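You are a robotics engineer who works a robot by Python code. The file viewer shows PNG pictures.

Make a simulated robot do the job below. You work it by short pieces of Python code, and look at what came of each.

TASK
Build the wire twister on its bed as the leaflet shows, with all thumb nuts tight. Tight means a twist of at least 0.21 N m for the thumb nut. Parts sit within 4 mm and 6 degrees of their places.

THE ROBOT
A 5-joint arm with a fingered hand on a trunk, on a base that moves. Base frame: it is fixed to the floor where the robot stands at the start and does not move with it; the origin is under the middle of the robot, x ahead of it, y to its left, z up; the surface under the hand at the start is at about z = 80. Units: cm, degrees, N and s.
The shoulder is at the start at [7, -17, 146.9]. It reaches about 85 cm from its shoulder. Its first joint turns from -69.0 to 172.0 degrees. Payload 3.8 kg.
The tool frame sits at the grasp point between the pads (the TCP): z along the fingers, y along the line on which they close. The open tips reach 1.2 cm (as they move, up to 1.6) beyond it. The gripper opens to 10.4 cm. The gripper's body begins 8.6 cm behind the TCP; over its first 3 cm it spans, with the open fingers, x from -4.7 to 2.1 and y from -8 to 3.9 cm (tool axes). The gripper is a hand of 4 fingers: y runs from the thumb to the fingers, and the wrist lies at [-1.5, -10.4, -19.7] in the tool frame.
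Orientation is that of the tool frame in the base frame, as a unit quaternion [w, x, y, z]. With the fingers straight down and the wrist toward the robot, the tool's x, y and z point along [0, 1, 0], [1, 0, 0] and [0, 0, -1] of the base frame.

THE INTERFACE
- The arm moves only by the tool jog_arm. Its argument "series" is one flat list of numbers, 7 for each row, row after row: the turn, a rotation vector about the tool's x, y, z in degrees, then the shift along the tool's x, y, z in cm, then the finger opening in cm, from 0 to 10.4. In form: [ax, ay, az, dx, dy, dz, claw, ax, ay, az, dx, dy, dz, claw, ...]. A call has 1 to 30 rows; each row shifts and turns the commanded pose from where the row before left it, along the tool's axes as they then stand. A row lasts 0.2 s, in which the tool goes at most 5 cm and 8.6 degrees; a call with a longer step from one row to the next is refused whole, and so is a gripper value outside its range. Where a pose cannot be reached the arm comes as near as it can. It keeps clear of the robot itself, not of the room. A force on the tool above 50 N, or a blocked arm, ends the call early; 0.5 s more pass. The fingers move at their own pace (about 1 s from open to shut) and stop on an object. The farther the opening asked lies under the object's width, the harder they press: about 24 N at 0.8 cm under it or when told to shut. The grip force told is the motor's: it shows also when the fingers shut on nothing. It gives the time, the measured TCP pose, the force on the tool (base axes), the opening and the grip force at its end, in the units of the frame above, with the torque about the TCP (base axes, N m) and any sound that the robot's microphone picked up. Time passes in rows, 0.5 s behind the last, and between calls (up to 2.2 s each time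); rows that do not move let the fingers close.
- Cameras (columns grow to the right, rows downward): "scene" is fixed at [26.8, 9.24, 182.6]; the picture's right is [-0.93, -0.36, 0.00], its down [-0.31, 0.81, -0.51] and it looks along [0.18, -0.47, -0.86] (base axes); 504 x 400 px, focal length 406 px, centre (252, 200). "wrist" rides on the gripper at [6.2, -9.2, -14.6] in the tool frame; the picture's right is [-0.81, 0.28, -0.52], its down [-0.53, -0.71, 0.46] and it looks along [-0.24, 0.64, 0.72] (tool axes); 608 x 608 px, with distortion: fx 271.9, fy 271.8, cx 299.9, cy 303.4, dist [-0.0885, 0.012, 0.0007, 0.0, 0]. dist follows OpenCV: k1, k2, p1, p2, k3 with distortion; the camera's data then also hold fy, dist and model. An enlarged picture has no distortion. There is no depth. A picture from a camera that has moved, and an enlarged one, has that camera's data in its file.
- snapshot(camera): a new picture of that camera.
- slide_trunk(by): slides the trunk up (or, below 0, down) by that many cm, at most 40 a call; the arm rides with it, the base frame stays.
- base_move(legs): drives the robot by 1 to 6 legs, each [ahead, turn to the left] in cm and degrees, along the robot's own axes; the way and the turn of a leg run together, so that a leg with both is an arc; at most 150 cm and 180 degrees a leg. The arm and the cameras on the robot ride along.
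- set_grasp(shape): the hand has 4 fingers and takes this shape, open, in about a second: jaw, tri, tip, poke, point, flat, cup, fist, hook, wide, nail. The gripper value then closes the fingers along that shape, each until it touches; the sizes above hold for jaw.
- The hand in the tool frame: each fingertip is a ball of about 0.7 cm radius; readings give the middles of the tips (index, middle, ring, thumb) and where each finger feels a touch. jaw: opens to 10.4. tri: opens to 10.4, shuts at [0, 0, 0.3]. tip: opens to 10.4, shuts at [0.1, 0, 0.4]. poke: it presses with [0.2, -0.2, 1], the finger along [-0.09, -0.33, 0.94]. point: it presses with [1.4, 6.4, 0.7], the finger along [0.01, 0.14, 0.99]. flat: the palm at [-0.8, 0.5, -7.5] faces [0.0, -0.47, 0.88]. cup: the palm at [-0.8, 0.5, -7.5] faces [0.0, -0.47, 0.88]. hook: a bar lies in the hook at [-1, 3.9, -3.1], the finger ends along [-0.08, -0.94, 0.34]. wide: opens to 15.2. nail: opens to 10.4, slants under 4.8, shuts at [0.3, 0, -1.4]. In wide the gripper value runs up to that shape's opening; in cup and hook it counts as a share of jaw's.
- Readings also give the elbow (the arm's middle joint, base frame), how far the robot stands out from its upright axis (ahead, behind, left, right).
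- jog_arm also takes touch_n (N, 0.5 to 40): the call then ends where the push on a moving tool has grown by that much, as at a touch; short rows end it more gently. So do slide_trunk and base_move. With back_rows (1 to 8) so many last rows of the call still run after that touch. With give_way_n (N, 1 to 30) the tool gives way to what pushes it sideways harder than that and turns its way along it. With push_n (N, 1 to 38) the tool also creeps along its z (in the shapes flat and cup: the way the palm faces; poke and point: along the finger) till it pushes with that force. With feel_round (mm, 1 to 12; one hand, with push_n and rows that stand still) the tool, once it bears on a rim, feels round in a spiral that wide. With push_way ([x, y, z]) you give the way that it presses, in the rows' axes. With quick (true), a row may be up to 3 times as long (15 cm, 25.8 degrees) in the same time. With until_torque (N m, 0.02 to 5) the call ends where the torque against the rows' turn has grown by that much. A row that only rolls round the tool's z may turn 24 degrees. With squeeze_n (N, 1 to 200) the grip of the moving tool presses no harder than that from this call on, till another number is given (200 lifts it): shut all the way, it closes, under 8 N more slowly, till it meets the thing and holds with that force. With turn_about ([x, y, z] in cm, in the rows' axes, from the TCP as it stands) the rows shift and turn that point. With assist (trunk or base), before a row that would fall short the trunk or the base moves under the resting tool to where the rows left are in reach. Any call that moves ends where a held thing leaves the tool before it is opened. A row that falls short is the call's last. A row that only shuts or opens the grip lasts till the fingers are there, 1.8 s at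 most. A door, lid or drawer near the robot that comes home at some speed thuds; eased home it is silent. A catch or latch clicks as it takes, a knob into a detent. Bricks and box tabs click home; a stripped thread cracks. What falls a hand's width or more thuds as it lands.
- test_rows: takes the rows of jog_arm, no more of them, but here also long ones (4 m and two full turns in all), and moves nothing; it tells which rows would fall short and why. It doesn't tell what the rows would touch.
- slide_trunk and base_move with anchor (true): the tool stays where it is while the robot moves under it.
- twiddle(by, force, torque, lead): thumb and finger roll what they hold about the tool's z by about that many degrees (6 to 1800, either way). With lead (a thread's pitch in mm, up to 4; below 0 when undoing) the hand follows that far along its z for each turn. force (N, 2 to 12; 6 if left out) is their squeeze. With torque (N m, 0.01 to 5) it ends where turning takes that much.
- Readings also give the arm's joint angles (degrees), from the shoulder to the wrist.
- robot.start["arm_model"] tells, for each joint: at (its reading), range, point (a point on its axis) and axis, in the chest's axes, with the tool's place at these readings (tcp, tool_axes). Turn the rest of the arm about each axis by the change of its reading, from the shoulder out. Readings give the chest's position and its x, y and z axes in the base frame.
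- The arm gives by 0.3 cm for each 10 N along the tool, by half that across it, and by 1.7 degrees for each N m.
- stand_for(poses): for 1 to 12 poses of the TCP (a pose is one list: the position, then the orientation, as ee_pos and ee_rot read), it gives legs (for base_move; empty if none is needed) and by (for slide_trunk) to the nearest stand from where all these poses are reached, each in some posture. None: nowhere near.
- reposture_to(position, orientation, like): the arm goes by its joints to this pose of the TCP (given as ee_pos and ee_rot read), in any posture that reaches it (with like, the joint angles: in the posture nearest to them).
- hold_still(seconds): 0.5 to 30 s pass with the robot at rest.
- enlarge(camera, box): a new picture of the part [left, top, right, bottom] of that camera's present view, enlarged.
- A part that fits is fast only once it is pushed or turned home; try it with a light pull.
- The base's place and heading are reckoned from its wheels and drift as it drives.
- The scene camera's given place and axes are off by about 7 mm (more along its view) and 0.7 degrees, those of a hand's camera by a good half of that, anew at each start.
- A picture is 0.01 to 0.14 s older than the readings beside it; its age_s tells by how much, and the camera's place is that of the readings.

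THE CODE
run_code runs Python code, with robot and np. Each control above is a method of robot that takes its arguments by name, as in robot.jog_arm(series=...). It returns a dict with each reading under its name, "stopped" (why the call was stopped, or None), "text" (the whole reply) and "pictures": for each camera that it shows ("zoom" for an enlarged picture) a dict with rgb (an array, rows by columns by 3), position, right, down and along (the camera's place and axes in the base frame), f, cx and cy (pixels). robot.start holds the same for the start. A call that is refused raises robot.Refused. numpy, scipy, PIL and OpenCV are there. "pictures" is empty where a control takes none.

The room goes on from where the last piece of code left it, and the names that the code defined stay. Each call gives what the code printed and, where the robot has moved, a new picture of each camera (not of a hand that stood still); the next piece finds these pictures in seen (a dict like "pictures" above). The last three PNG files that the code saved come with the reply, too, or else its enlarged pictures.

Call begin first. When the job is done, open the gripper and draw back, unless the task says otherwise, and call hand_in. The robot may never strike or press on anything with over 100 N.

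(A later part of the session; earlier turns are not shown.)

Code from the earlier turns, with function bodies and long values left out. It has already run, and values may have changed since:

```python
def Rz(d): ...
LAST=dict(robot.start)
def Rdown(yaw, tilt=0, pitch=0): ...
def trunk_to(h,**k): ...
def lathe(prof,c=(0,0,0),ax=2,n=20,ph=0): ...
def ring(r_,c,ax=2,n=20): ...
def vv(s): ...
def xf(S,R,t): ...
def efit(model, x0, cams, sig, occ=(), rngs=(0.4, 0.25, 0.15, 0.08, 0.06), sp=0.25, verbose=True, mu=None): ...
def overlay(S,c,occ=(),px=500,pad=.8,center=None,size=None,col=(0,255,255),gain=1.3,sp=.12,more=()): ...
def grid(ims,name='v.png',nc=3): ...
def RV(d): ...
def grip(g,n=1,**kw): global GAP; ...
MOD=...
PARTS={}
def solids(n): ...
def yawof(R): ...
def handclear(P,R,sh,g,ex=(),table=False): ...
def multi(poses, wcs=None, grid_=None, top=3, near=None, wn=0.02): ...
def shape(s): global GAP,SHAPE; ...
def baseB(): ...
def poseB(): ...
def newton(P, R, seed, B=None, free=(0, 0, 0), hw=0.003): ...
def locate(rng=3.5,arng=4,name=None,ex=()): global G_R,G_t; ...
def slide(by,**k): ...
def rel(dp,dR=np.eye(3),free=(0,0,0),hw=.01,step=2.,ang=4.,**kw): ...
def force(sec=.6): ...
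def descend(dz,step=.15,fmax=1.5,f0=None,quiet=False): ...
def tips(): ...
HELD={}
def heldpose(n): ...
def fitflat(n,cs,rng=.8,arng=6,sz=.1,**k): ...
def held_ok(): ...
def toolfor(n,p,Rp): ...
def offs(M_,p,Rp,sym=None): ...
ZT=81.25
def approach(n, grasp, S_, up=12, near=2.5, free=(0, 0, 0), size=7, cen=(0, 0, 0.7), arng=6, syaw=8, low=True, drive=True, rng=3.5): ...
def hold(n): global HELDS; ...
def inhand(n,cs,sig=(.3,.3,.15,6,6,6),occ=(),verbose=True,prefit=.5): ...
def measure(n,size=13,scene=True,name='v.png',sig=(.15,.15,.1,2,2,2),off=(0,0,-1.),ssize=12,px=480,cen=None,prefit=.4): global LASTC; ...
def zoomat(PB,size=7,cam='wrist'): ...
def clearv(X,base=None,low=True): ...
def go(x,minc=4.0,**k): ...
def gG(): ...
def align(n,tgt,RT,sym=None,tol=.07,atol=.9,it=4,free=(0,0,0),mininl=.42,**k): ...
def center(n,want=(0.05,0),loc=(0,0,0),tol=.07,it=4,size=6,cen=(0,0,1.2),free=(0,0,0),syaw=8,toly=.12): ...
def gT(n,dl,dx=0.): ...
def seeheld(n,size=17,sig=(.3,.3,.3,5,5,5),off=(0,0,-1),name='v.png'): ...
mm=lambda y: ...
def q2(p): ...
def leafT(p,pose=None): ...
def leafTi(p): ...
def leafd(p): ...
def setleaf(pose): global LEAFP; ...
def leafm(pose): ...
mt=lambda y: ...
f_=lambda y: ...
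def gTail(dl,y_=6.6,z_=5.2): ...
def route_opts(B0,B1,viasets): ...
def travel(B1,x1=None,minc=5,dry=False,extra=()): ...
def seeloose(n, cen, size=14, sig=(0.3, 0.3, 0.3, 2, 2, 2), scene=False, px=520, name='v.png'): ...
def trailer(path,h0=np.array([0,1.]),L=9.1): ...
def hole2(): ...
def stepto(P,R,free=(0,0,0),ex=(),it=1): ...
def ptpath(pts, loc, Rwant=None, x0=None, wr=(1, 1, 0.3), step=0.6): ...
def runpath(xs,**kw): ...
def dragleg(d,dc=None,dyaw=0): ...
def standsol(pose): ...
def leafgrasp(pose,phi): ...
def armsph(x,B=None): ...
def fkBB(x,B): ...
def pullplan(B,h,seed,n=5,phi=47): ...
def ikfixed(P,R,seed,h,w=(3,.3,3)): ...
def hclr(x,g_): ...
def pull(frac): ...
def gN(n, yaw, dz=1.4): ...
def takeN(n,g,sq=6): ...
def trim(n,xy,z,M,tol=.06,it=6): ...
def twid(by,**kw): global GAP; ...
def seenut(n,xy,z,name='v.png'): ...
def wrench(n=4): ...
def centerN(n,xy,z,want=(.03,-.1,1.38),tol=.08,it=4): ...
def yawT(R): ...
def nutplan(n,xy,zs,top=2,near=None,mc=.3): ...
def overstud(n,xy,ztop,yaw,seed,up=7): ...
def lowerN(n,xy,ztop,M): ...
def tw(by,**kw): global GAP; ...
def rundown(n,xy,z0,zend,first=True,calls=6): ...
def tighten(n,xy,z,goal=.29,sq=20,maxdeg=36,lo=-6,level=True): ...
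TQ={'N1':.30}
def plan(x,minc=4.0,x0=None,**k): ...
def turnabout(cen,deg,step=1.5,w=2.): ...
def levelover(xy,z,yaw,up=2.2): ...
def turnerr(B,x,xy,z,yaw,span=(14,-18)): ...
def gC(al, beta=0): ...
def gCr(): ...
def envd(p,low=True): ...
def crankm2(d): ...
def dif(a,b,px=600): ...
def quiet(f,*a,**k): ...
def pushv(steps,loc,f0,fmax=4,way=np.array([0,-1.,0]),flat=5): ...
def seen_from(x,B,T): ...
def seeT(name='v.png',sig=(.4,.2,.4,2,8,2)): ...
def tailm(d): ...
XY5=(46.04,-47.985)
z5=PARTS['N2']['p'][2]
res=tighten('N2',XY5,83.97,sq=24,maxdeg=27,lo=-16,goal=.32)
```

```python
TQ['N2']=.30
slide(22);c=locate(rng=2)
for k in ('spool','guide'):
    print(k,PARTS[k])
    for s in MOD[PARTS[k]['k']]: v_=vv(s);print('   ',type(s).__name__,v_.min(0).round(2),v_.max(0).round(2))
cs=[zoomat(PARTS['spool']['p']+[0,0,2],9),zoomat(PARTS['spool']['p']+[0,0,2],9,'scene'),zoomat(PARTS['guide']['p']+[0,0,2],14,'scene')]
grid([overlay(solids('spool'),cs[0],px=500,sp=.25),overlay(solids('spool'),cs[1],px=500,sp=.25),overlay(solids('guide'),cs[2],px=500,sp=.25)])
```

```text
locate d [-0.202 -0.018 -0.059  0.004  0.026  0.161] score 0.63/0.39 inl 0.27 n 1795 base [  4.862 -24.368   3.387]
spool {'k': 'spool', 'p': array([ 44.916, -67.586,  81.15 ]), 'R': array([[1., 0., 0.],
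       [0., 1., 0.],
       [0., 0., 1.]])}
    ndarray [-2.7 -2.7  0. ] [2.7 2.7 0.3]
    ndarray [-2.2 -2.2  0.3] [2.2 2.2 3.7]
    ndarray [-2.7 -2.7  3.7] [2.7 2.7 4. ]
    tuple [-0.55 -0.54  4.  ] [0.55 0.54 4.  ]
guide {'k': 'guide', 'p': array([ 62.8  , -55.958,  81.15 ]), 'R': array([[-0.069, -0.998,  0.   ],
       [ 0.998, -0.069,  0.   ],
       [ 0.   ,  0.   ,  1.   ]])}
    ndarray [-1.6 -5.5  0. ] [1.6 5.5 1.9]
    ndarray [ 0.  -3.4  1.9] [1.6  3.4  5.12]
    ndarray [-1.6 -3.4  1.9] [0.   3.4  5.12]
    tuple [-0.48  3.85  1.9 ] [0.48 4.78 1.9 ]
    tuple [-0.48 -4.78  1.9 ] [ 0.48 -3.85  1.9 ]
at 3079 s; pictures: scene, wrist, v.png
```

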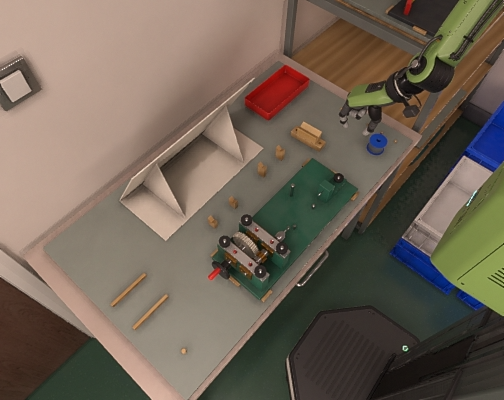

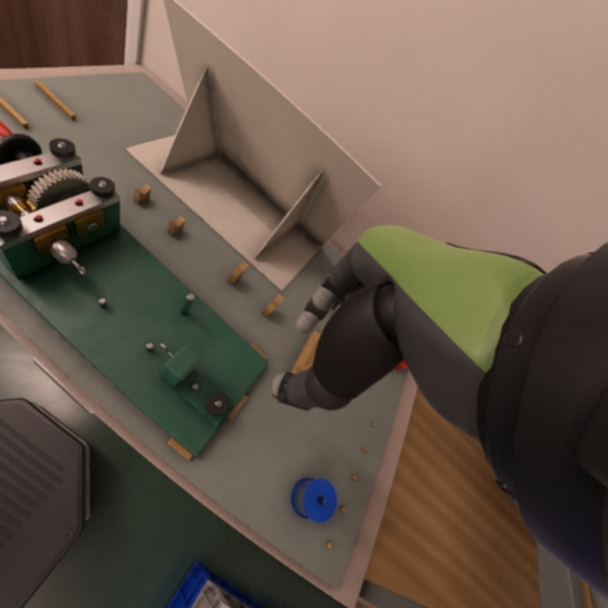

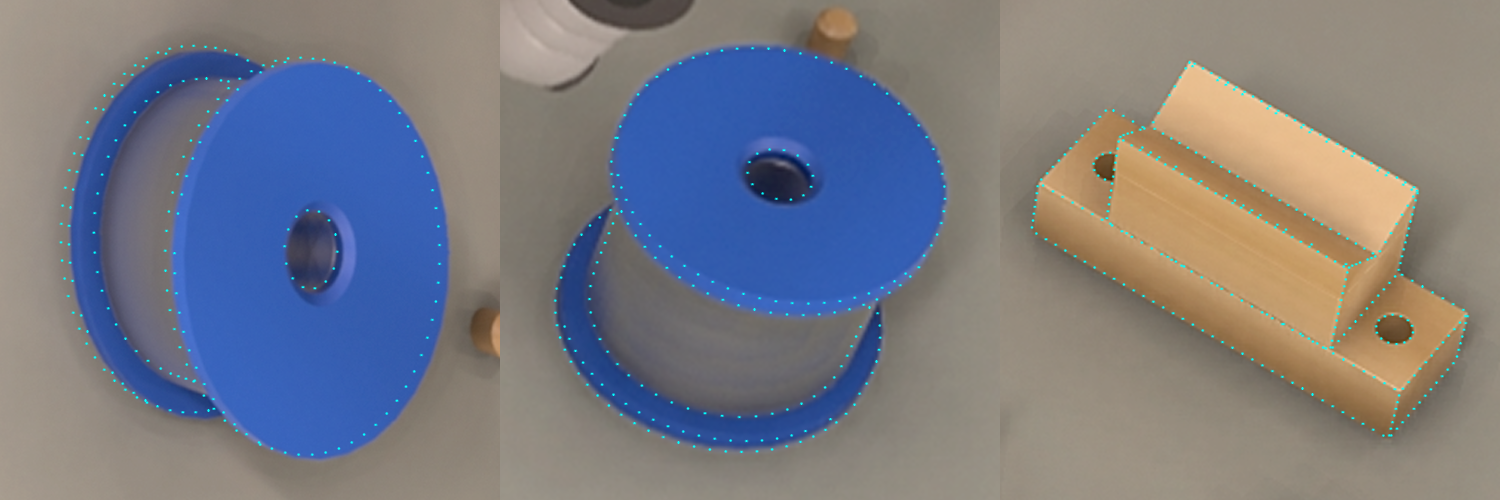

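```python
def spoolm(d):
    r,H,t,rc,rh=d
    return [lathe([(r,0),(r,t)],n=32),lathe([(rc,t),(rc,H-t)],n=32),lathe([(r,H-t),(r,H)],n=32),ring(rh,(0,0,H),n=20)]
a=PARTS['spool'];d0=np.array([2.7,4.0,.28,2.2,.72])
y=efit(lambda y:xf(spoolm(d0+y[3:]),np.eye(3),a['p']+y[:3]),np.zeros(8),cs[1:2],[.1,.1,.03,.1,.1,.1,.1,.1],rngs=(.15,.1,.06,.05),sp=.1,verbose=False);print(y[:3],d0+y[3:],efit.inl)
DS=d0+y[3:];MOD['spool']=spoolm(DS);a['p']=a['p']+y[:3]
grid([overlay(solids('spool'),cs[1],px=600,sp=.25)])
PSP=np.array([53.41,-35.57,82.67]);ZS=DS[1]-DS[2]/2-.1+.35
alts=[(a['p']*[1,1,0]+[0,0,ZT-.05+ZS],Rdown(yw)) for yw in range(-180,180,10)]
pls=[(PSP+[0,0,ZS],Rdown(yw)) for yw in range(-180,180,10)]
pls=[p_ for p_ in pls if handclear(*p_,'tri',6.6,['spool'])[0][1]>1.2];print([round(yawT(p_[1])) for p_ in pls])
o=multi([alts,pls],wcs=[.6,1.],top=4,near=baseB())
for k in o: print(yawT(alts[k['alt'][0]][1]),yawT(pls[k['alt'][1]][1]))
```

```text
[ 0.023 -0.05   0.004] [2.692 3.998 0.408 2.307 0.692] 0.8394160583941606
[-180, -170, -110, -100, -90, -80, -70, -60, -50, -40, -30, -20, -10, 0, 10, 20, 30, 40, 50, 60, 70, 80, 90, 100, 110, 120, 130, 140, 150, 160, 170]
B [  7.5 -14.5   7.5] tot 7.1
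      [-52.  79.  81.   5.  85. 134.  18.] 3.5
      [-44. 124. 121.  -2.  91. 118.  18.] 3.4
B [  0.  -24.5  22.5] tot 7.2
      [-51.  69.  79.   3.  79. 138.  19.] 3.5
      [-45. 122. 114.   2.  93. 118.  19.] 3.4
B [5.  0.5 0. ] tot 7.8
      [ 29.  44.  33. -68.  86. 134.   7.] 3.6
      [-46. 122. 104.   7.  99. 118.  16.] 3.7
B [ -5.  -12.   37.5] tot 8.2
      [-47.  60.  36.  24.  97. 137.  17.] 3.1
      [-52.  84.  81.  16.  74. 133.  18.] 4.5
0.0 50.0
10.0 59.99999999999999
-110.0 29.999999999999996
-10.0 50.0
at 3079 s; pictures: v.png
```

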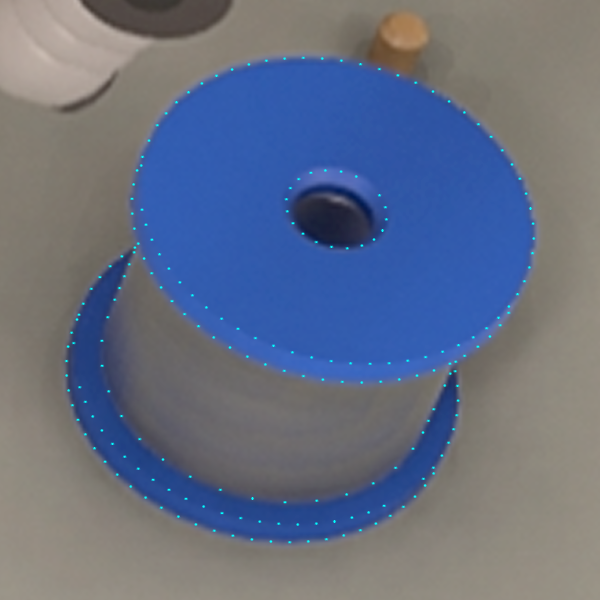

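```python
B0=baseB()
o2=multi([alts,pls],wcs=[.6,1.],top=1,grid_=B0[None])
o3=multi([alts,pls],wcs=[.6,1.],top=3,grid_=np.array([[*B0[:2],h] for h in (10,15,20,25)]))
for k in o2+o3: print(k['B'],yawT(alts[k['alt'][0]][1]),yawT(pls[k['alt'][1]][1]),[clearv(np.r_[x[:5],min(147,x[5]+14)],base=k['B']).round(1) for x in k['xs']])
```

```text
none
B [  4.862 -24.368  20.   ] tot 8.0
      [-50.  64.  81.   2.  72. 140.  19.] 4.5
      [-45. 121. 123.  -6.  90. 119.  19.] 3.5
[  4.862 -24.368  20.   ] 10.0 59.99999999999999 [array([1.1]), array([9.6])]
at 3079 s; pictures: none, as the robot has not moved
```

```python
BS=np.array([6.5,-14.5,7.5])
def gS(yw):
    def g_(): return PARTS['spool']['p']*[1,1,0]+[0,0,ZT-.05+ZS],Rdown(yw)
    return g_
gs=gS(0);xp,ep,er=newton(*gs(),o[0]['xs'][0],B=BS);XSP,ep2,er2=newton(PSP+[0,0,ZS],Rdown(50),o[0]['xs'][1],B=BS);print(xp,ep,XSP,ep2,ZS,clearv(np.r_[xp[:5],147],base=BS))
trunk_to(147);shape('tri');grip(6.8)
travel(BS,np.r_[xp[:5],147]);c=locate(rng=5)
approach('spool',gs,dict(B=BS,x=xp),up=13,near=2.5,size=9,cen=(0,0,2.5),drive=False,arng=0,syaw=.5)
P,R=gs();P1,R1=poseB();print('need',P-P1,baseB())
```

```text
[-52.559  81.411  80.88    4.569  87.388 132.901] 9.866707847018718e-06 [-42.609 125.234 119.977  -0.111  92.965 116.559] 1.6489645288544916e-05 4.044390323715994 [8.243]
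legs [[0.0, -3.0], [-15.0, 0.0], [0.0, 30.0], [19.0, 0.0], [0.0, -23.0]] carry 0 clear 11.0 gap 9.5
base [  6.5 -14.2   7.6]
locate d [ 0.059 -0.053 -0.054 -0.079  0.064 -0.121] score 0.66/0.38 inl 0.26 n 2356 base [  6.472 -14.187   7.695]
ik [-52.5  81.2  80.    5.3  87.4 132.9] err 0.0 [ 0.  0. -0.]
locate d [ 0.115  0.37  -0.043 -0.001  0.019  0.134] score 0.66/0.42 inl 0.33 n 850 base [  6.477 -14.547   7.549]
spool [ 44.792 -67.921  81.243  -0.052] inl 0.93 n 340
hand clearance [('shelf', 10.78), ('tray', 25.3), ('bins', 27.89)]
ik [-52.5  81.2  80.3   5.1  87.2 133. ] [-0. -0.  0.] (10.5, 'bench')
moveB x [-52.7  81.2  80.5   4.6  87.  135.5] err [0.117 0.189 0.034] [ 0.413 -0.004 -0.081] F [-0.1, 0.2, -0.1]
spool [ 44.874 -67.847  81.223  -0.109] inl 0.91 n 337
need [ 0.199  0.263 -2.466] [  6.533 -14.418   7.549]
at 3100 s; pictures: scene, wrist, v.png
```

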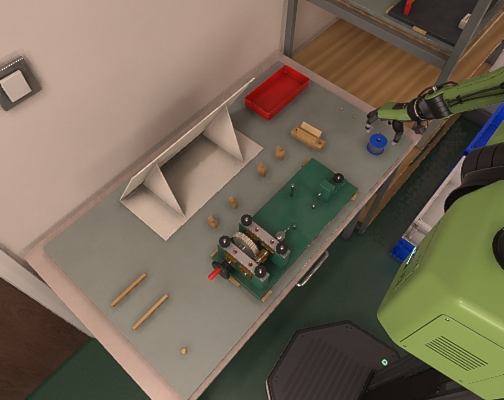

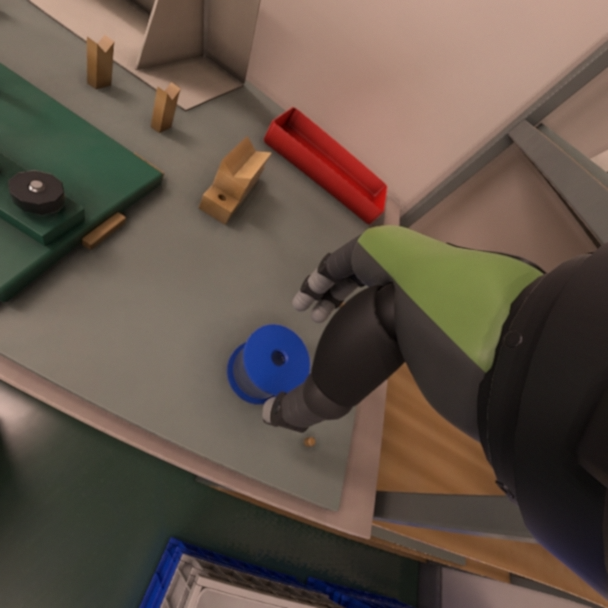

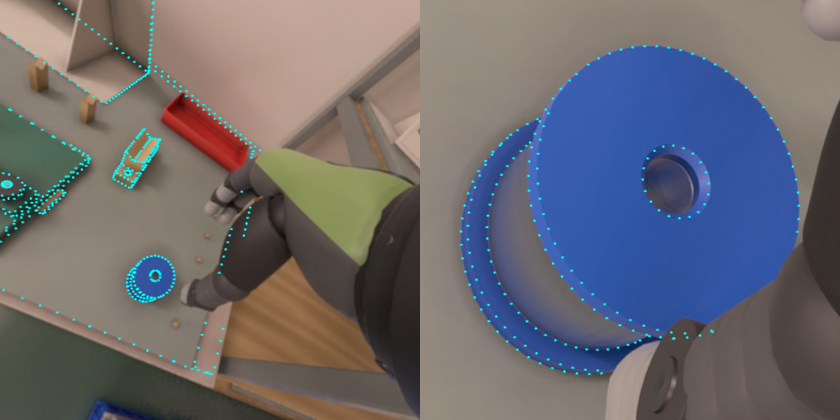

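```python
t=center('spool',want=(0,0.03),size=9,cen=(0,0,2.5),syaw=.5)
descend(t[2]-ZS-.5,step=.7)
t=center('spool',want=(0,0.03),size=9,cen=(0,0,2.5),syaw=.5)
descend(t[2]-ZS,step=.5)
t=center('spool',want=(0,0.03),size=9,cen=(0,0,2.5),syaw=.5,it=2,tol=.1)
f0=force();grip(5.9);grip(0,squeeze_n=5);print(LAST['finger_gap'],tips());grip(0,n=2,squeeze_n=10);print(LAST['finger_gap'],tips(),force()-f0,LAST['grip_force'])
c=zoomat(PARTS['spool']['p']+[0,0,2.5],10);fitflat('spool',[c],rng=.3,arng=0,syaw=.5)
P1,R1=poseB();a=PARTS['spool'];HELD['spool']=(R1.T@(a['p']-P1),R1.T@a['R']);print(HELD['spool'][0],P1)
slide(.5);print(force()-f0);held_ok();slide(1.5);print(force()-f0);held_ok()
a['on']=False;hold('spool');seeheld('spool',size=11,sig=(.2,.2,.2,4,4,.5),off=(0,0,-1.5))
```

```text
in tool [0.31 0.2  6.49] inl 0.91
in tool [0.02 0.05 6.5 ] inl 0.93
86.92:(-0.0 -0.2 -0.1) 86.35:(0.3 -0.4 -0.1) 85.77:(-0.1 -0.4 -0.4)
in tool [0.02 0.07 4.57] inl 0.91
85.23:(-0.0 0.4 0.1) 85.23:(0.1 0.3 0.1)
in tool [0.02 0.09 4.01] inl 0.90
4.65 ['fingertips: [[0.92, 3.16, 0.4], [-0.88, 2.94, 0.4], [-2.53, -0.74, -5.99], [-0.03, -3.07, 0.33]]', 'touch: [[0.73, 2.53, 0.34], [-0.8, 2.51, 0.37], -, [0.03, -2.54, 0.35]]']
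4.49 ['fingertips: [[0.81, 2.98, 0.52], [-0.93, 2.91, 0.45], [-2.44, -0.48, -6.5], [-0.02, -3.0, 0.31]]', 'touch: [[0.78, 2.5, 0.38], [-0.89, 2.44, 0.4], -, [0.0, -2.43, 0.35]]'] [0.139 0.001 0.21 ] 10.1
spool [ 44.794 -67.926  81.223  -0.374] inl 0.89 n 261
[-0.01  -0.008  4.007] [ 44.802 -67.888  85.23 ]
[-0.594 -0.375 -2.89 ]
gap 4.37 ['touch: [[0.78, 2.54, 0.38], [-0.84, 2.39, 0.38], -, [-0.1, -2.51, 0.33]]']
[-0.892 -0.084 -2.58 ]
gap 4.37 ['touch: [[0.8, 2.46, 0.33], [-0.88, 2.41, 0.41], -, [-0.12, -2.44, 0.36]]']
inhand [-0.08 -0.02  4.06] d [-0.08 -0.02  0.05 -0.41 -0.81  0.06] inl 0.88 n 345
   tilt [-0.8 -0.4  0. ] gap 4.37 ['touch: [[0.8, 2.46, 0.33], [-0.88, 2.41, 0.41], -, [-0.12, -2.44, 0.36]]']
at 3115 s; pictures: scene, wrist, v.png
```

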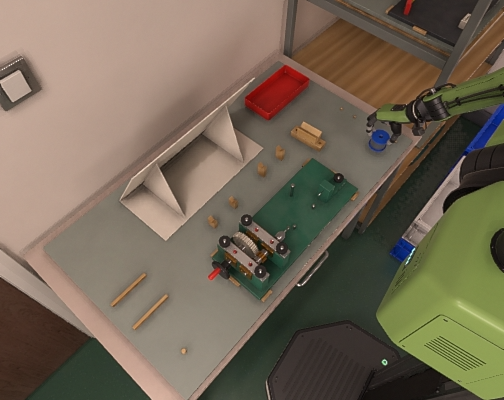

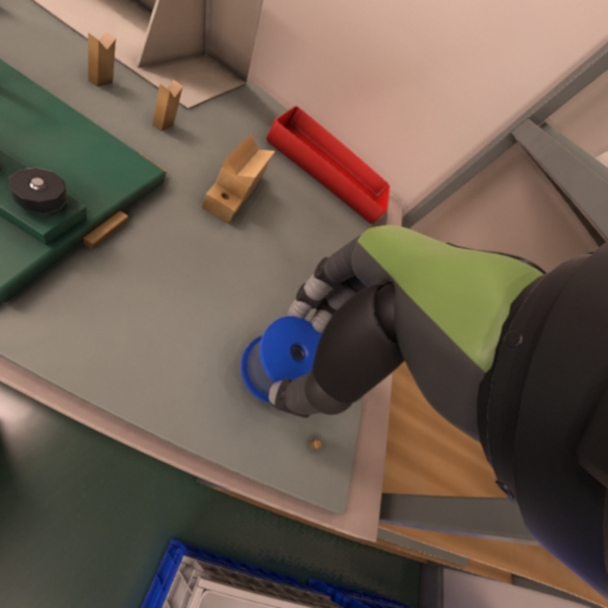

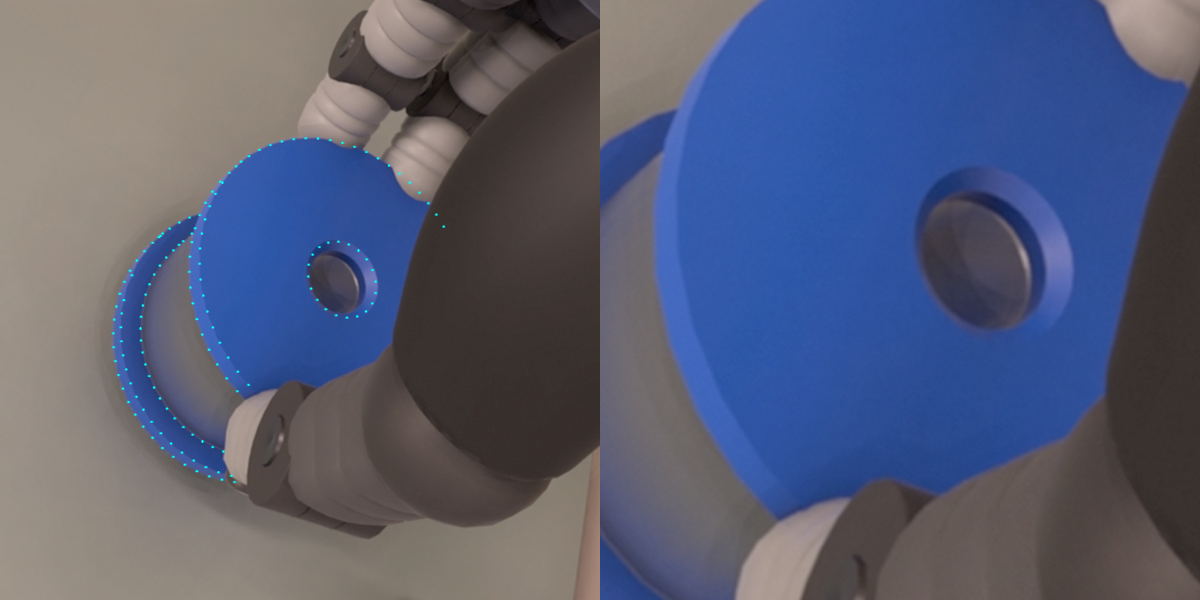

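```python
for i in range(2):
    force(3.);seeheld('spool',size=11,sig=(.2,.2,.2,4,4,.5),off=(0,0,-1.5),name=None);print(HELD['spool'][0],LAST.get('time'))
```

```text
inhand [ 0.08 -0.06  4.07] d [ 0.16 -0.04  0.01  0.86  1.61  0.07] inl 0.90 n 355
   tilt [ 0.8  0.4 -0. ] gap 4.38 ['touch: [[0.94, 2.49, 0.4], [-0.83, 2.4, 0.35], -, [-0.02, -2.46, 0.29]]']
[ 0.079 -0.063  4.074] None
inhand [ 0.08 -0.07  4.08] d [ 0.   -0.    0.01 -0.27 -0.22  0.05] inl 0.88 n 354
   tilt [ 0.6  0.2 -0. ] gap 4.36 ['touch: [[0.83, 2.48, 0.35], [-0.86, 2.37, 0.42], -, [0.09, -2.49, 0.3]]']
[ 0.079 -0.067  4.084] None
at 3121 s; pictures: scene, wrist, 3964_zoom.png, 3966_zoom.png
```

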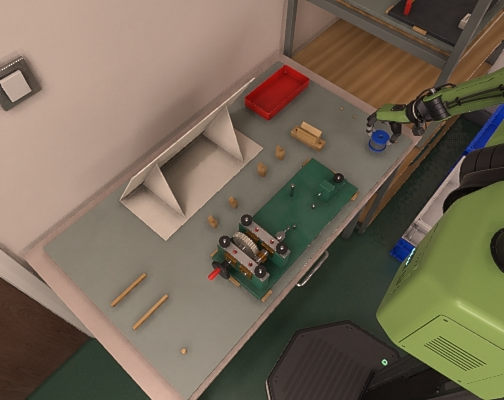

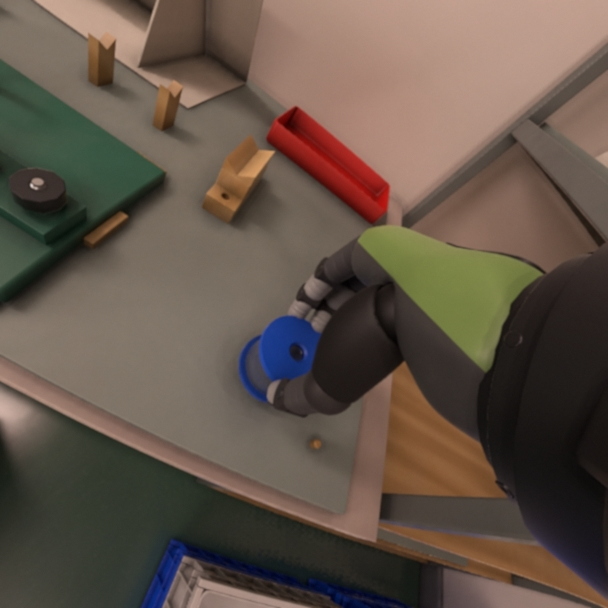

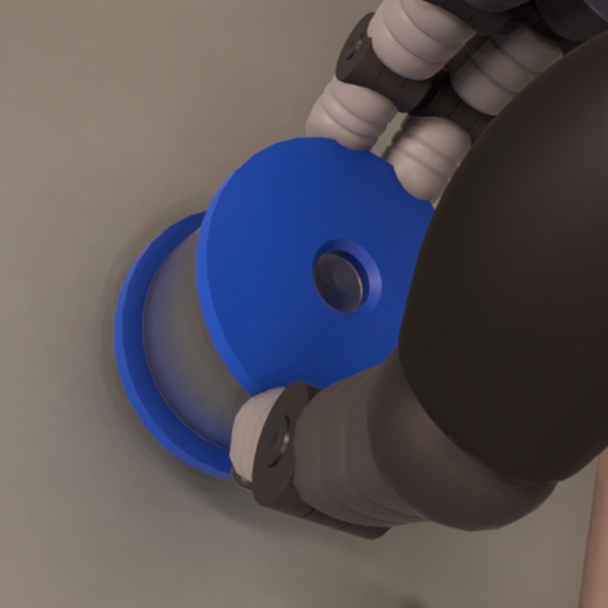

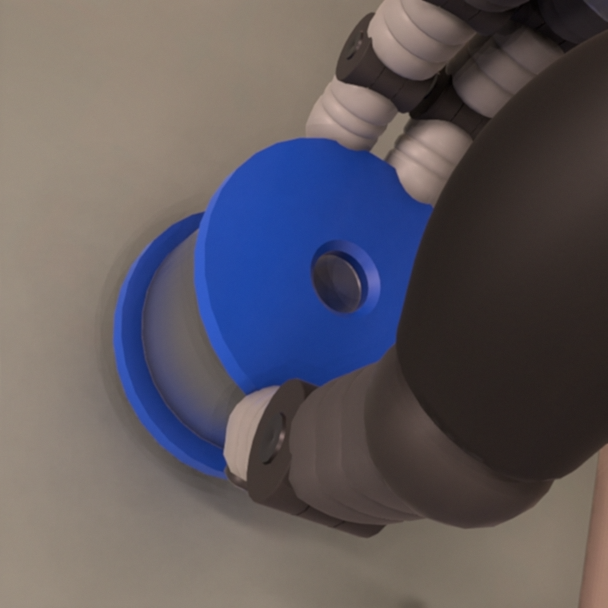

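```python
fh=force();descend(1.5,step=1.5,f0=fh);descend(.9,step=.15,fmax=2.,f0=fh)
grip(0,n=1,squeeze_n=3);grip(6.2,n=3);a=PARTS['spool'];a['p']=heldpose('spool')[0]*[1,1,0]+[0,0,81.22];a['R']=np.eye(3);a['on']=True;hold(None)
f0=force();t=center('spool',want=(0,0.03),size=9,cen=(0,0,2.5),syaw=.5,tol=.1,toly=.15)
descend(t[2]-3.4,step=.35,f0=f0)
t=center('spool',want=(0,0.03),size=9,cen=(0,0,2.5),syaw=.5,tol=.1,toly=.15,it=2)
grip(5.6);grip(0,squeeze_n=5);print(LAST['finger_gap'],tips());grip(0,n=2,squeeze_n=11);print(LAST['finger_gap'],tips(),force()-f0,LAST['grip_force'])
c=zoomat(PARTS['spool']['p']+[0,0,2.5],10);fitflat('spool',[c],rng=.3,arng=0,syaw=.5)
P1,R1=poseB();HELD['spool']=(R1.T@(a['p']-P1),R1.T@a['R']);print(HELD['spool'][0],P1)
slide(.5);print(force()-f0);held_ok();slide(1.5);print(force()-f0);held_ok()
a['on']=False;hold('spool');seeheld('spool',size=11,sig=(.2,.2,.2,4,4,.5),off=(0,0,-1.5))
```

```text
85.87:(-0.4 0.2 0.5)
85.58:(0.3 -0.2 0.4) 85.38:(-0.0 -0.1 0.1) 85.36:(0.1 -0.4 0.5) 85.22:(-0.4 -0.0 4.6)
in tool [ 0.02 -0.08  3.98] inl 0.92
84.75:(-0.3 0.3 -0.1) 84.49:(-0.3 0.2 -0.5)
in tool [ 0.   -0.12  3.34] inl 0.95
4.14 ['fingertips: [[0.88, 2.62, 0.43], [-0.89, 2.57, 0.28], [-2.54, -0.71, -5.96], [-0.04, -3.06, 0.35]]', 'touch: [[0.78, 2.39, -0.22], [-0.81, 2.1, 0.07], -, [0.03, -2.68, -0.35]]']
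3.88 ['fingertips: [[0.88, 2.62, 0.43], [-0.82, 2.49, 0.36], [-2.47, -0.57, -6.32], [0.01, -2.85, 0.28]]', 'touch: [[0.75, 2.37, -0.22], [-0.75, 2.01, 0.32], -, [0.0, -2.6, -0.37]]'] [-0.389  0.222  0.34 ] 10.9
spool [ 44.878 -67.797  81.147  -0.116] inl 0.65 n 257
[-0.022 -0.053  3.403] [ 44.931 -67.751  84.55 ]
[-0.303  0.439 -3.23 ]
gap 3.84 ['touch: [[0.71, 2.31, -0.03], [-0.77, 2.12, 0.21], -, [0.02, -2.52, -0.38]]']
[-0.414  0.395 -3.3  ]
gap 3.84 ['touch: [[0.75, 2.36, -0.06], [-0.82, 2.1, 0.29], -, [0.05, -2.49, -0.4]]']
inhand [ 0.05 -0.12  3.24] d [ 0.07 -0.07 -0.16 -0.05  0.57  0.02] inl 0.68 n 349
   tilt [ 0.6 -0.   0. ] gap 3.84 ['touch: [[0.75, 2.36, -0.06], [-0.82, 2.1, 0.29], -, [0.05, -2.49, -0.4]]']
at 3140 s; pictures: scene, wrist, v.png
```

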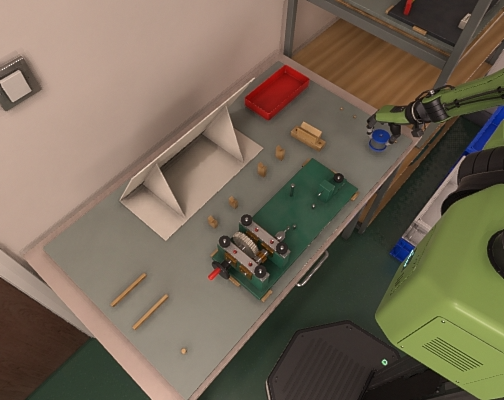

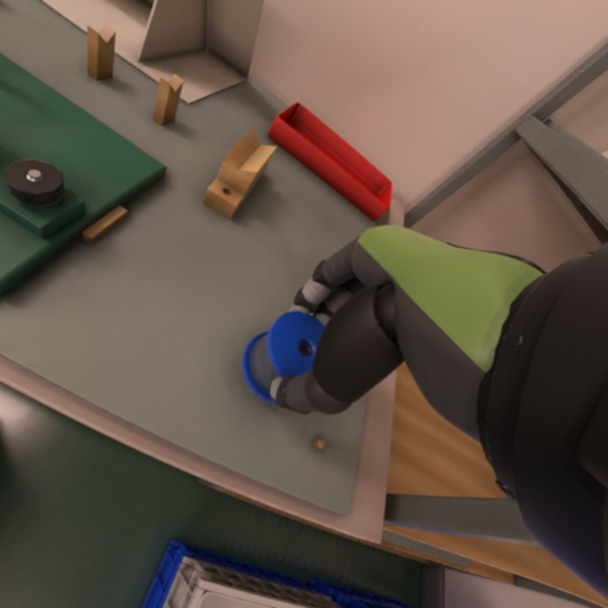

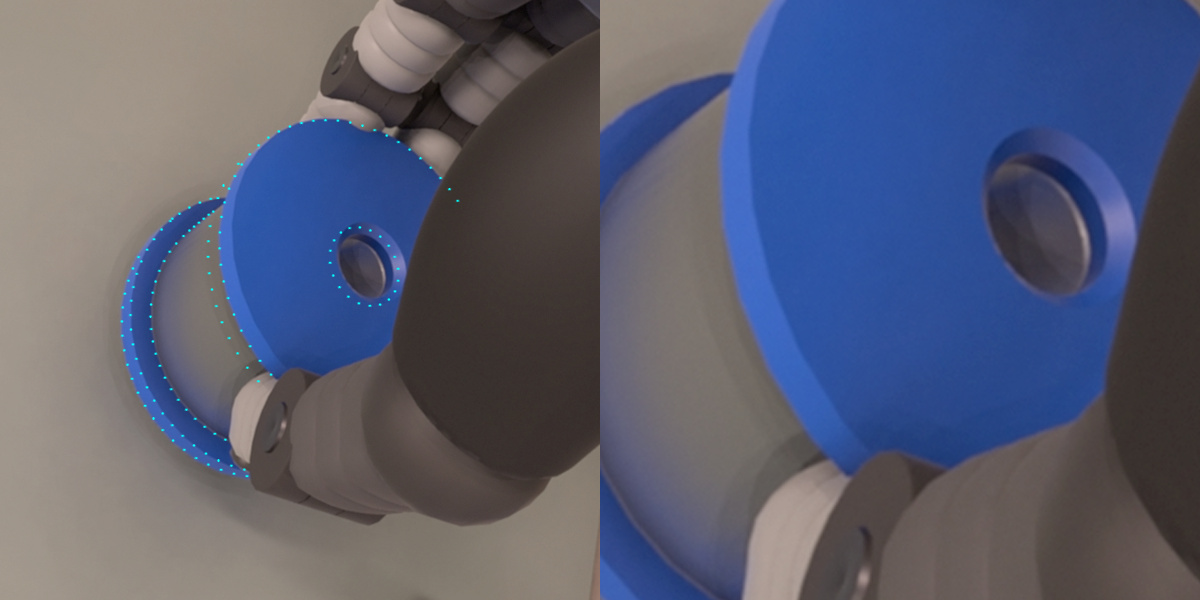

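```python
def seeS(name='v.png',rg=(0,4,-4)):
    pp,Rp=heldpose('spool');cen=pp+Rp@[0,0,2.5];c=zoomat(cen,10);best=None;h0=HELD['spool']
    for tx in rg:
        for ty in rg:
            dR=RV([tx,ty,0]);HELD['spool']=(h0[0],dR@h0[1]);S=quiet(inhand,'spool',[c],sig=(.3,.3,.3,4,4,.5),prefit=0)
            if best is None or inhand.inl>best[0]+.01: best=(inhand.inl,HELD['spool'],S)
    HELD['spool']=best[1];hold('spool');print('inl %.2f'%best[0],'in hand',HELD['spool'][0].round(2),'axis in tool',HELD['spool'][1][:,2].round(3),'world tilt',np.degrees(np.cross([0,0,1],heldpose('spool')[1][:,2])).round(1))
    if name: grid([overlay(best[2],c,px=600,sp=.25,center=cen,size=9),overlay(best[2],zoomat(cen,10,'scene'),px=600,sp=.25,center=cen,size=9)],name)
seeS()
```

```text
inl 0.92 in hand [ 0.1  -0.23  3.19] axis in tool [-0.053  0.052 -0.997] world tilt [ 2.6  3.  -0. ]
at 3140 s; pictures: v.png
```

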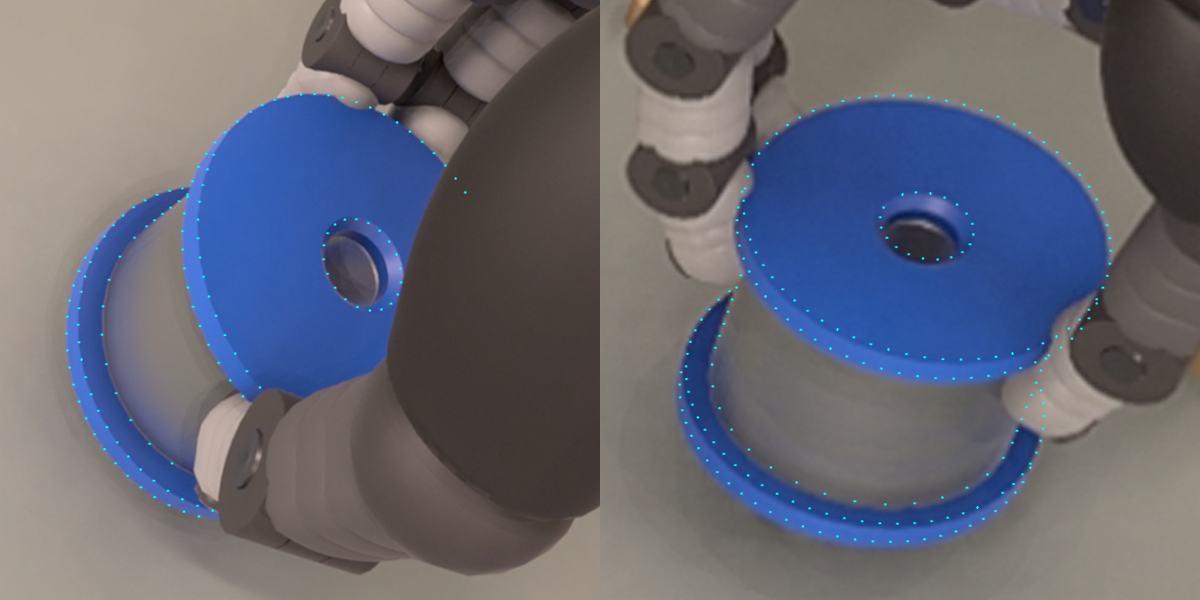

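```python
trunk_to(147.5);held_ok()
RSP=Rz(50+yawof(HELD['spool'][1].T@np.eye(3))*0)
Pq,Rq=toolfor('spool',PSP,RSP);print('tool yaw',yawT(Rq))
XSP,ep,er=newton(Pq,Rq,XSP);print(XSP,ep,er,handclear(Pq,Rq,'tri',6.2,['spool']))
y=XSP.copy();y[5]+=18;r=go(y);held_ok()
c=locate(rng=3);seeS(name=None,rg=(0,3,-3))
Pq,Rq=toolfor('spool',np.r_[PSP[:2],91.],RSP);stepto(Pq,Rq,ex=['spool']);slide(-2.2)
KS=dict(size=15,cen=PSP+[0,0,6],ssize=14,sig=(.15,.15,.15,2,2,.3),px=600,prefit=0)
M_=align('spool',np.r_[PSP[:2],88.7],RSP,sym=2,tol=.07,atol=.9,it=3,**KS);held_ok()
```

```text
gap 3.84 ['touch: [[0.71, 2.36, 0.03], [-0.76, 2.13, 0.25], -, [0.02, -2.44, -0.39]]']
tool yaw 50.490748536799366
[-41.121 121.366 122.818  -4.354  88.088 115.459] 1.7566623152226693e-05 [ 0. -0.  0.] [('tail', 1.58), ('bed', 1.89), ('leaf', 14.31)]
upright path: tilt 4 clear 6.0
gap 3.68 ['touch: [[0.66, 2.24, -0.06], [-0.86, 2.13, 0.22], -, [-0.12, -2.44, -0.4]]']
locate d [ 0.108 -0.34  -0.06  -0.058  0.03  -0.258] score 0.63/0.40 inl 0.30 n 2096 base [  6.4   -14.504   7.812]
inl 0.91 in hand [ 0.11 -0.22  3.17] axis in tool [-0.08   0.054 -0.995] world tilt [ 0.8  1.2 -0. ]
arm clear 18.6 [('bed', 5.1), ('tail', 5.83)] moveB x [-41.7 120.9 123.6  -6.9  86.8 124.4] err [ 0.048  0.031 -0.096] [ 0.259 -0.181  0.23 ] F [-1.2, 0.8, -2.7]
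cam [ 0.01  0.21  0.01 -0.   -0.01 -0.01] inl 0.56 | inhand [ 0.21 -0.25  3.08] d [ 0.1  -0.03 -0.09 -0.63  0.49  0.  ] inl 0.79 n 810
   part at [ 53.353 -35.486  88.926] need dp [ 0.057 -0.084 -0.226] drot [-0.627 -0.037  0.   ]
cam [-0.02  0.13  0.   -0.   -0.01 -0.03] inl 0.62 | inhand [ 0.16 -0.25  3.1 ] d [-0.05 -0.    0.02  0.47 -0.12  0.01] inl 0.80 n 808
   part at [ 53.413 -35.738  88.614] need dp [-0.003  0.168  0.086] drot [-0.218 -0.474  0.   ]
cam [-0.03  0.14  0.    0.01 -0.01 -0.03] inl 0.55 | inhand [ 0.15 -0.24  3.13] d [-0.01  0.01  0.03  0.07 -0.02  0.01] inl 0.80 n 804
   part at [ 53.457 -35.519  88.717] need dp [-0.047 -0.051 -0.017] drot [-0.144 -0.497  0.   ]
gap 3.69 ['touch: [[0.75, 2.21, 0.04], [-0.87, 2.1, 0.19], -, [0.02, -2.49, -0.34]]']
at 3155 s; pictures: scene, wrist, v.png
```

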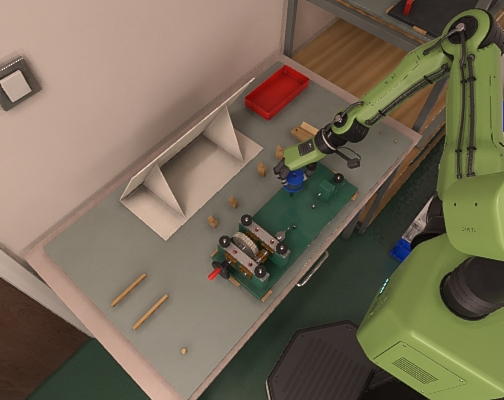

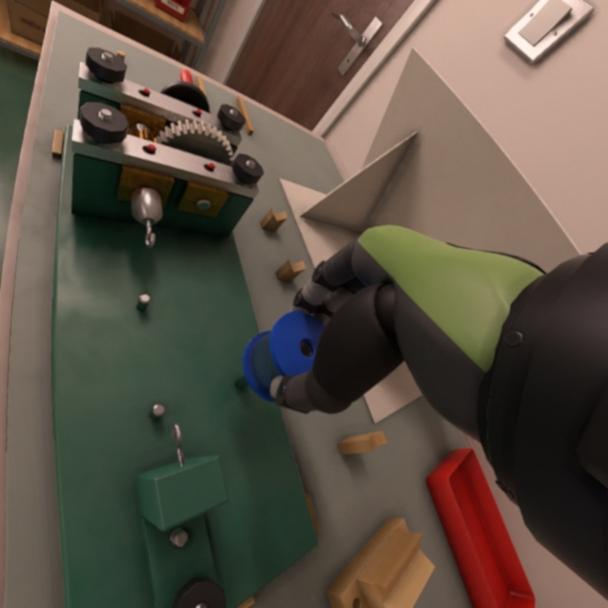

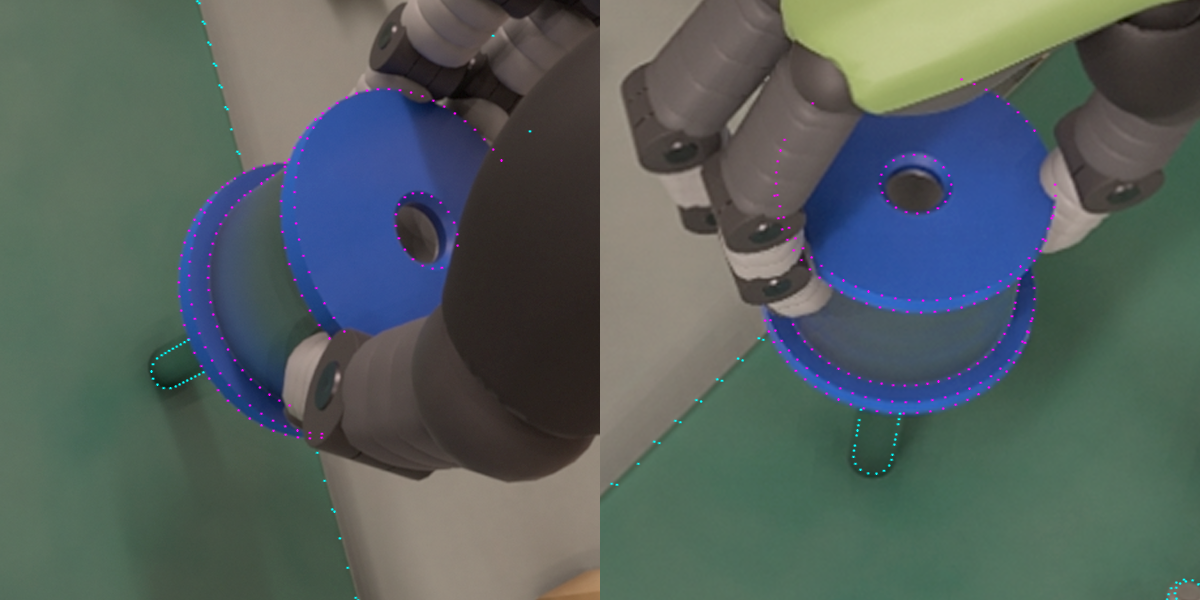

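```python
F0S=force(.8)
d,f=descend(1.5,step=.25,fmax=1.5,f0=F0S)
if f[2]<1.5 and np.hypot(*f[:2])<3: d,f=descend(4.0,step=.5,fmax=1.5,f0=F0S)
KS['cen']=PSP+[0,0,3]
M_=measure('spool',**KS);offs(M_,PSP,RSP,2);held_ok()
```

```text
91.65:(0.5 -0.3 -0.7) 91.43:(0.3 0.1 -0.5) 91.16:(0.9 0.2 -0.4) 90.87:(0.4 -0.1 0.2) 90.62:(-0.0 1.2 -1.0) 90.45:(0.2 1.3 -0.2)
89.90:(0.2 1.8 1.3) 89.49:(-2.5 2.0 0.8) 89.20:(-1.4 3.6 2.4)
cam [ 0.01  0.16  0.01  0.    0.   -0.03] inl 0.86 | inhand [ 0.04 -0.18  3.49] d [-0.11  0.06  0.36  1.41  3.8   0.  ] inl 0.74 n 762
   part at [ 53.299 -35.534  85.704] need dp [ 0.111 -0.036 -3.034] drot [-1.487 -4.424  0.   ]
gap 2.89 ['touch: [[0.79, 1.74, 0.34], [-0.75, 2.02, 0.78], -, [-0.05, -2.22, 0.17]]']
at 3167 s; pictures: scene, wrist, v.png
```

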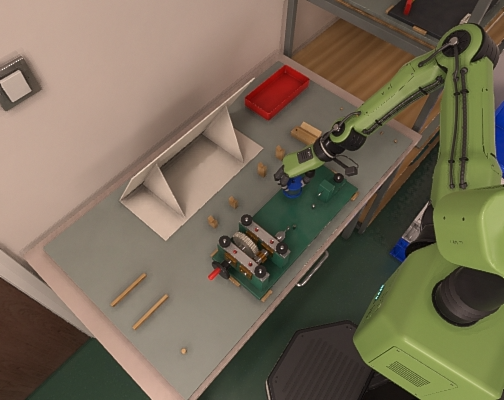

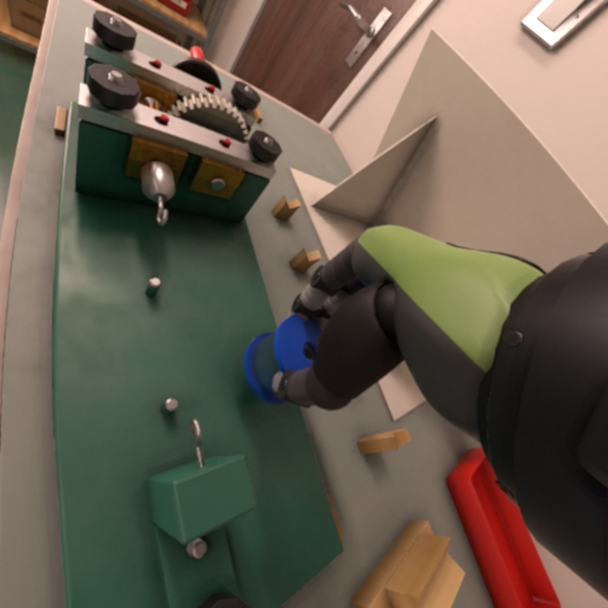

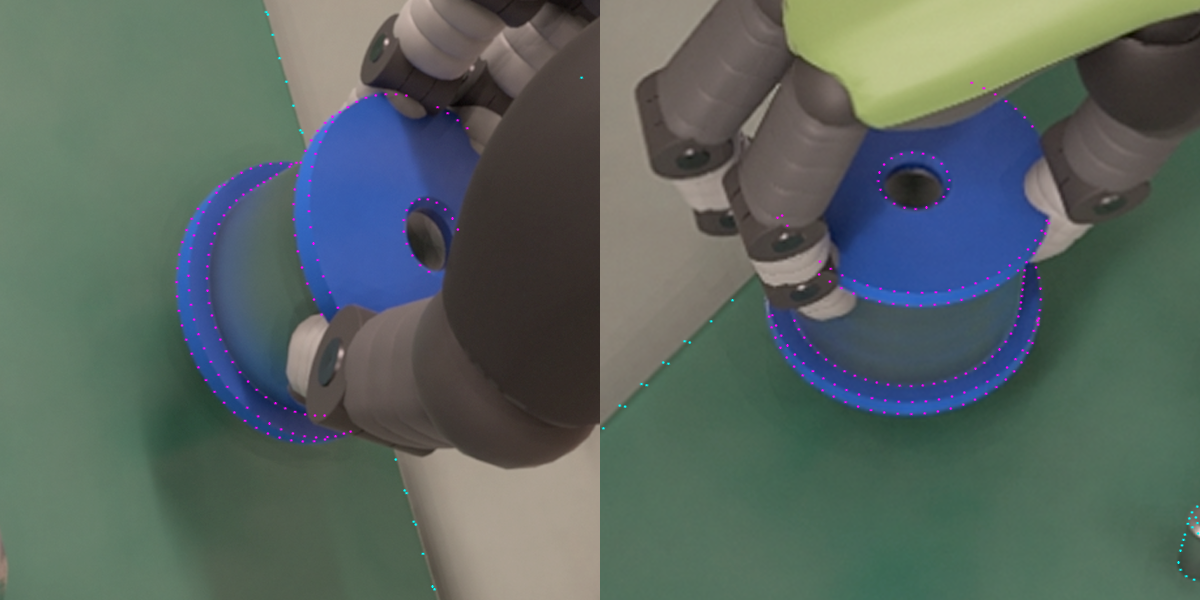

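```python
grip(0,n=2,squeeze_n=7);print(LAST['finger_gap'],tips(),force()-F0S)
rel([-.17,.13,0]);print(LAST['finger_gap'],tips(),force()-F0S)
M_=measure('spool',**KS);offs(M_,PSP,RSP,2)
```

```text
3.0 ['fingertips: [[0.89, 1.94, 0.37], [-0.87, 2.18, 0.4], [-2.49, -0.36, -6.5], [-0.02, -2.36, 0.32]]', 'touch: [[0.76, 1.62, 0.29], [-0.73, 2.04, 0.69], -, [0.09, -2.22, 0.12]]'] [-1.026  3.446  2.36 ]
3.04 ['fingertips: [[0.86, 1.82, 0.41], [-0.87, 2.18, 0.4], [-2.49, -0.36, -6.5], [-0.08, -2.4, 0.31]]', 'touch: [[0.78, 1.75, 0.3], [-0.66, 2.14, 0.6], -, [-0.12, -2.32, 0.01]]'] [0.693 1.819 0.88 ]
cam [ 0.06 -0.11  0.01 -0.   -0.    0.01] inl 0.57 | inhand [-0.   -0.25  3.31] d [-0.04 -0.07 -0.18 -0.62 -0.49 -0.01] inl 0.51 n 770
   part at [ 53.323 -35.13   85.563] need dp [ 0.087 -0.44  -2.893] drot [-1.509 -3.443  0.   ]
at 3170 s; pictures: scene, wrist, v.png
```

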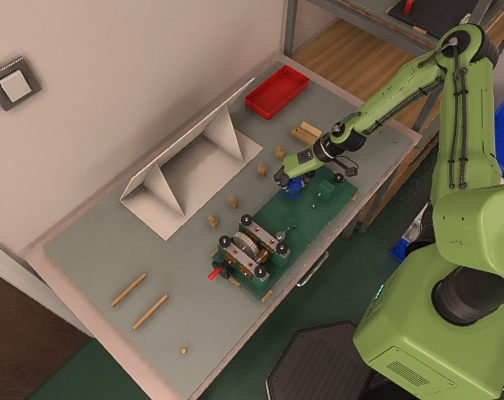

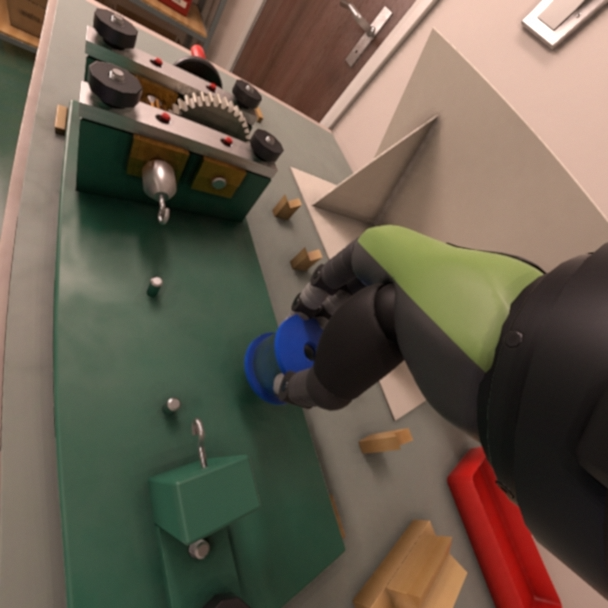

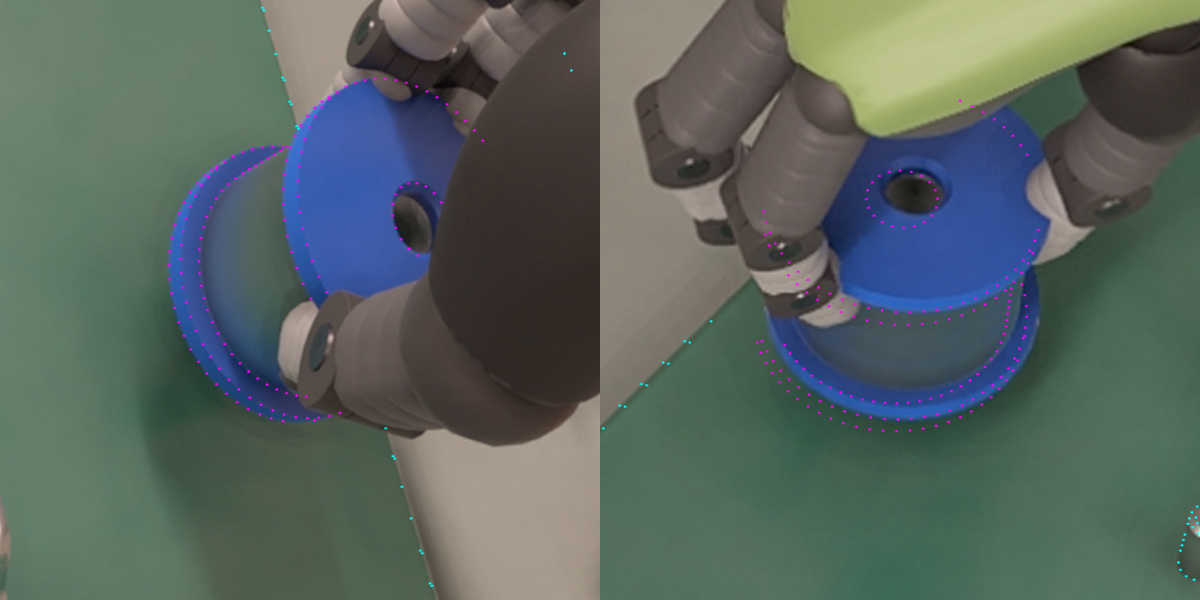

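```python
P1,R1=poseB();cen=P1+R1@[0,-.1,1.5];dR=RV([-1.2,-3.,0])
rel((dR-np.eye(3))@(P1-cen)+[0,.06,0],dR);print(LAST['finger_gap'],force()-F0S)
def sink(dz,f0,step=.4,fmax=3.,k=.035):
    z0=poseB()[0][2]
    while z0-poseB()[0][2]<dz-.08:
        slide(-min(step,dz-(z0-poseB()[0][2])));f=force(.5)-f0;print('%.2f'%poseB()[0][2],f.round(1),LAST['finger_gap'],end=' | ')
        if np.hypot(*f[:2])>1.6:
            rel(np.r_[np.clip(f[:2]*k,-.15,.15),0]);f=force(.5)-f0;print('eased',f.round(1),end=' | ')
        if f[2]>fmax: break
    print();return f
f=sink(2.4,F0S)
KS.update(size=20,ssize=18)
HELD['spool']=(np.array([0.04,-.18,3.45]),HELD['spool'][1])
M_=measure('spool',**KS);offs(M_,PSP,RSP,2);held_ok()
```

```text
3.01 [ 0.57  -0.159 -0.1  ]
88.43 [-0.5  0.7 -0.5] 3.01 | 88.16 [-0.1  2.2  0.3] 3.0 | eased [-0.2 -0.4 -0.8] | 87.65 [-0.8  1.2  0.1] 3.05 | 87.33 [-1.3  0.3 -0.5] 3.03 | 86.92 [-0.8  1.5 -0.7] 2.85 | eased [ 0.3 -0.1 -1. ] | 86.62 [-0.2  0.1 -0.3] 2.84 | 
cam [ 0.04  0.32  0.02  0.03 -0.02 -0.01] inl 0.62 | inhand [-0.1  -0.25  3.53] d [-0.14 -0.07  0.08  0.35  1.36 -0.01] inl 0.69 n 708
   part at [ 53.388 -35.506  83.112] need dp [ 0.022 -0.064 -0.442] drot [-1.243 -1.727  0.   ]
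gap 2.84 ['touch: [[0.79, 1.62, 0.4], [-0.78, 2.11, 0.49], -, [-0.13, -2.35, -0.06]]']
at 3182 s; pictures: scene, wrist, v.png
```

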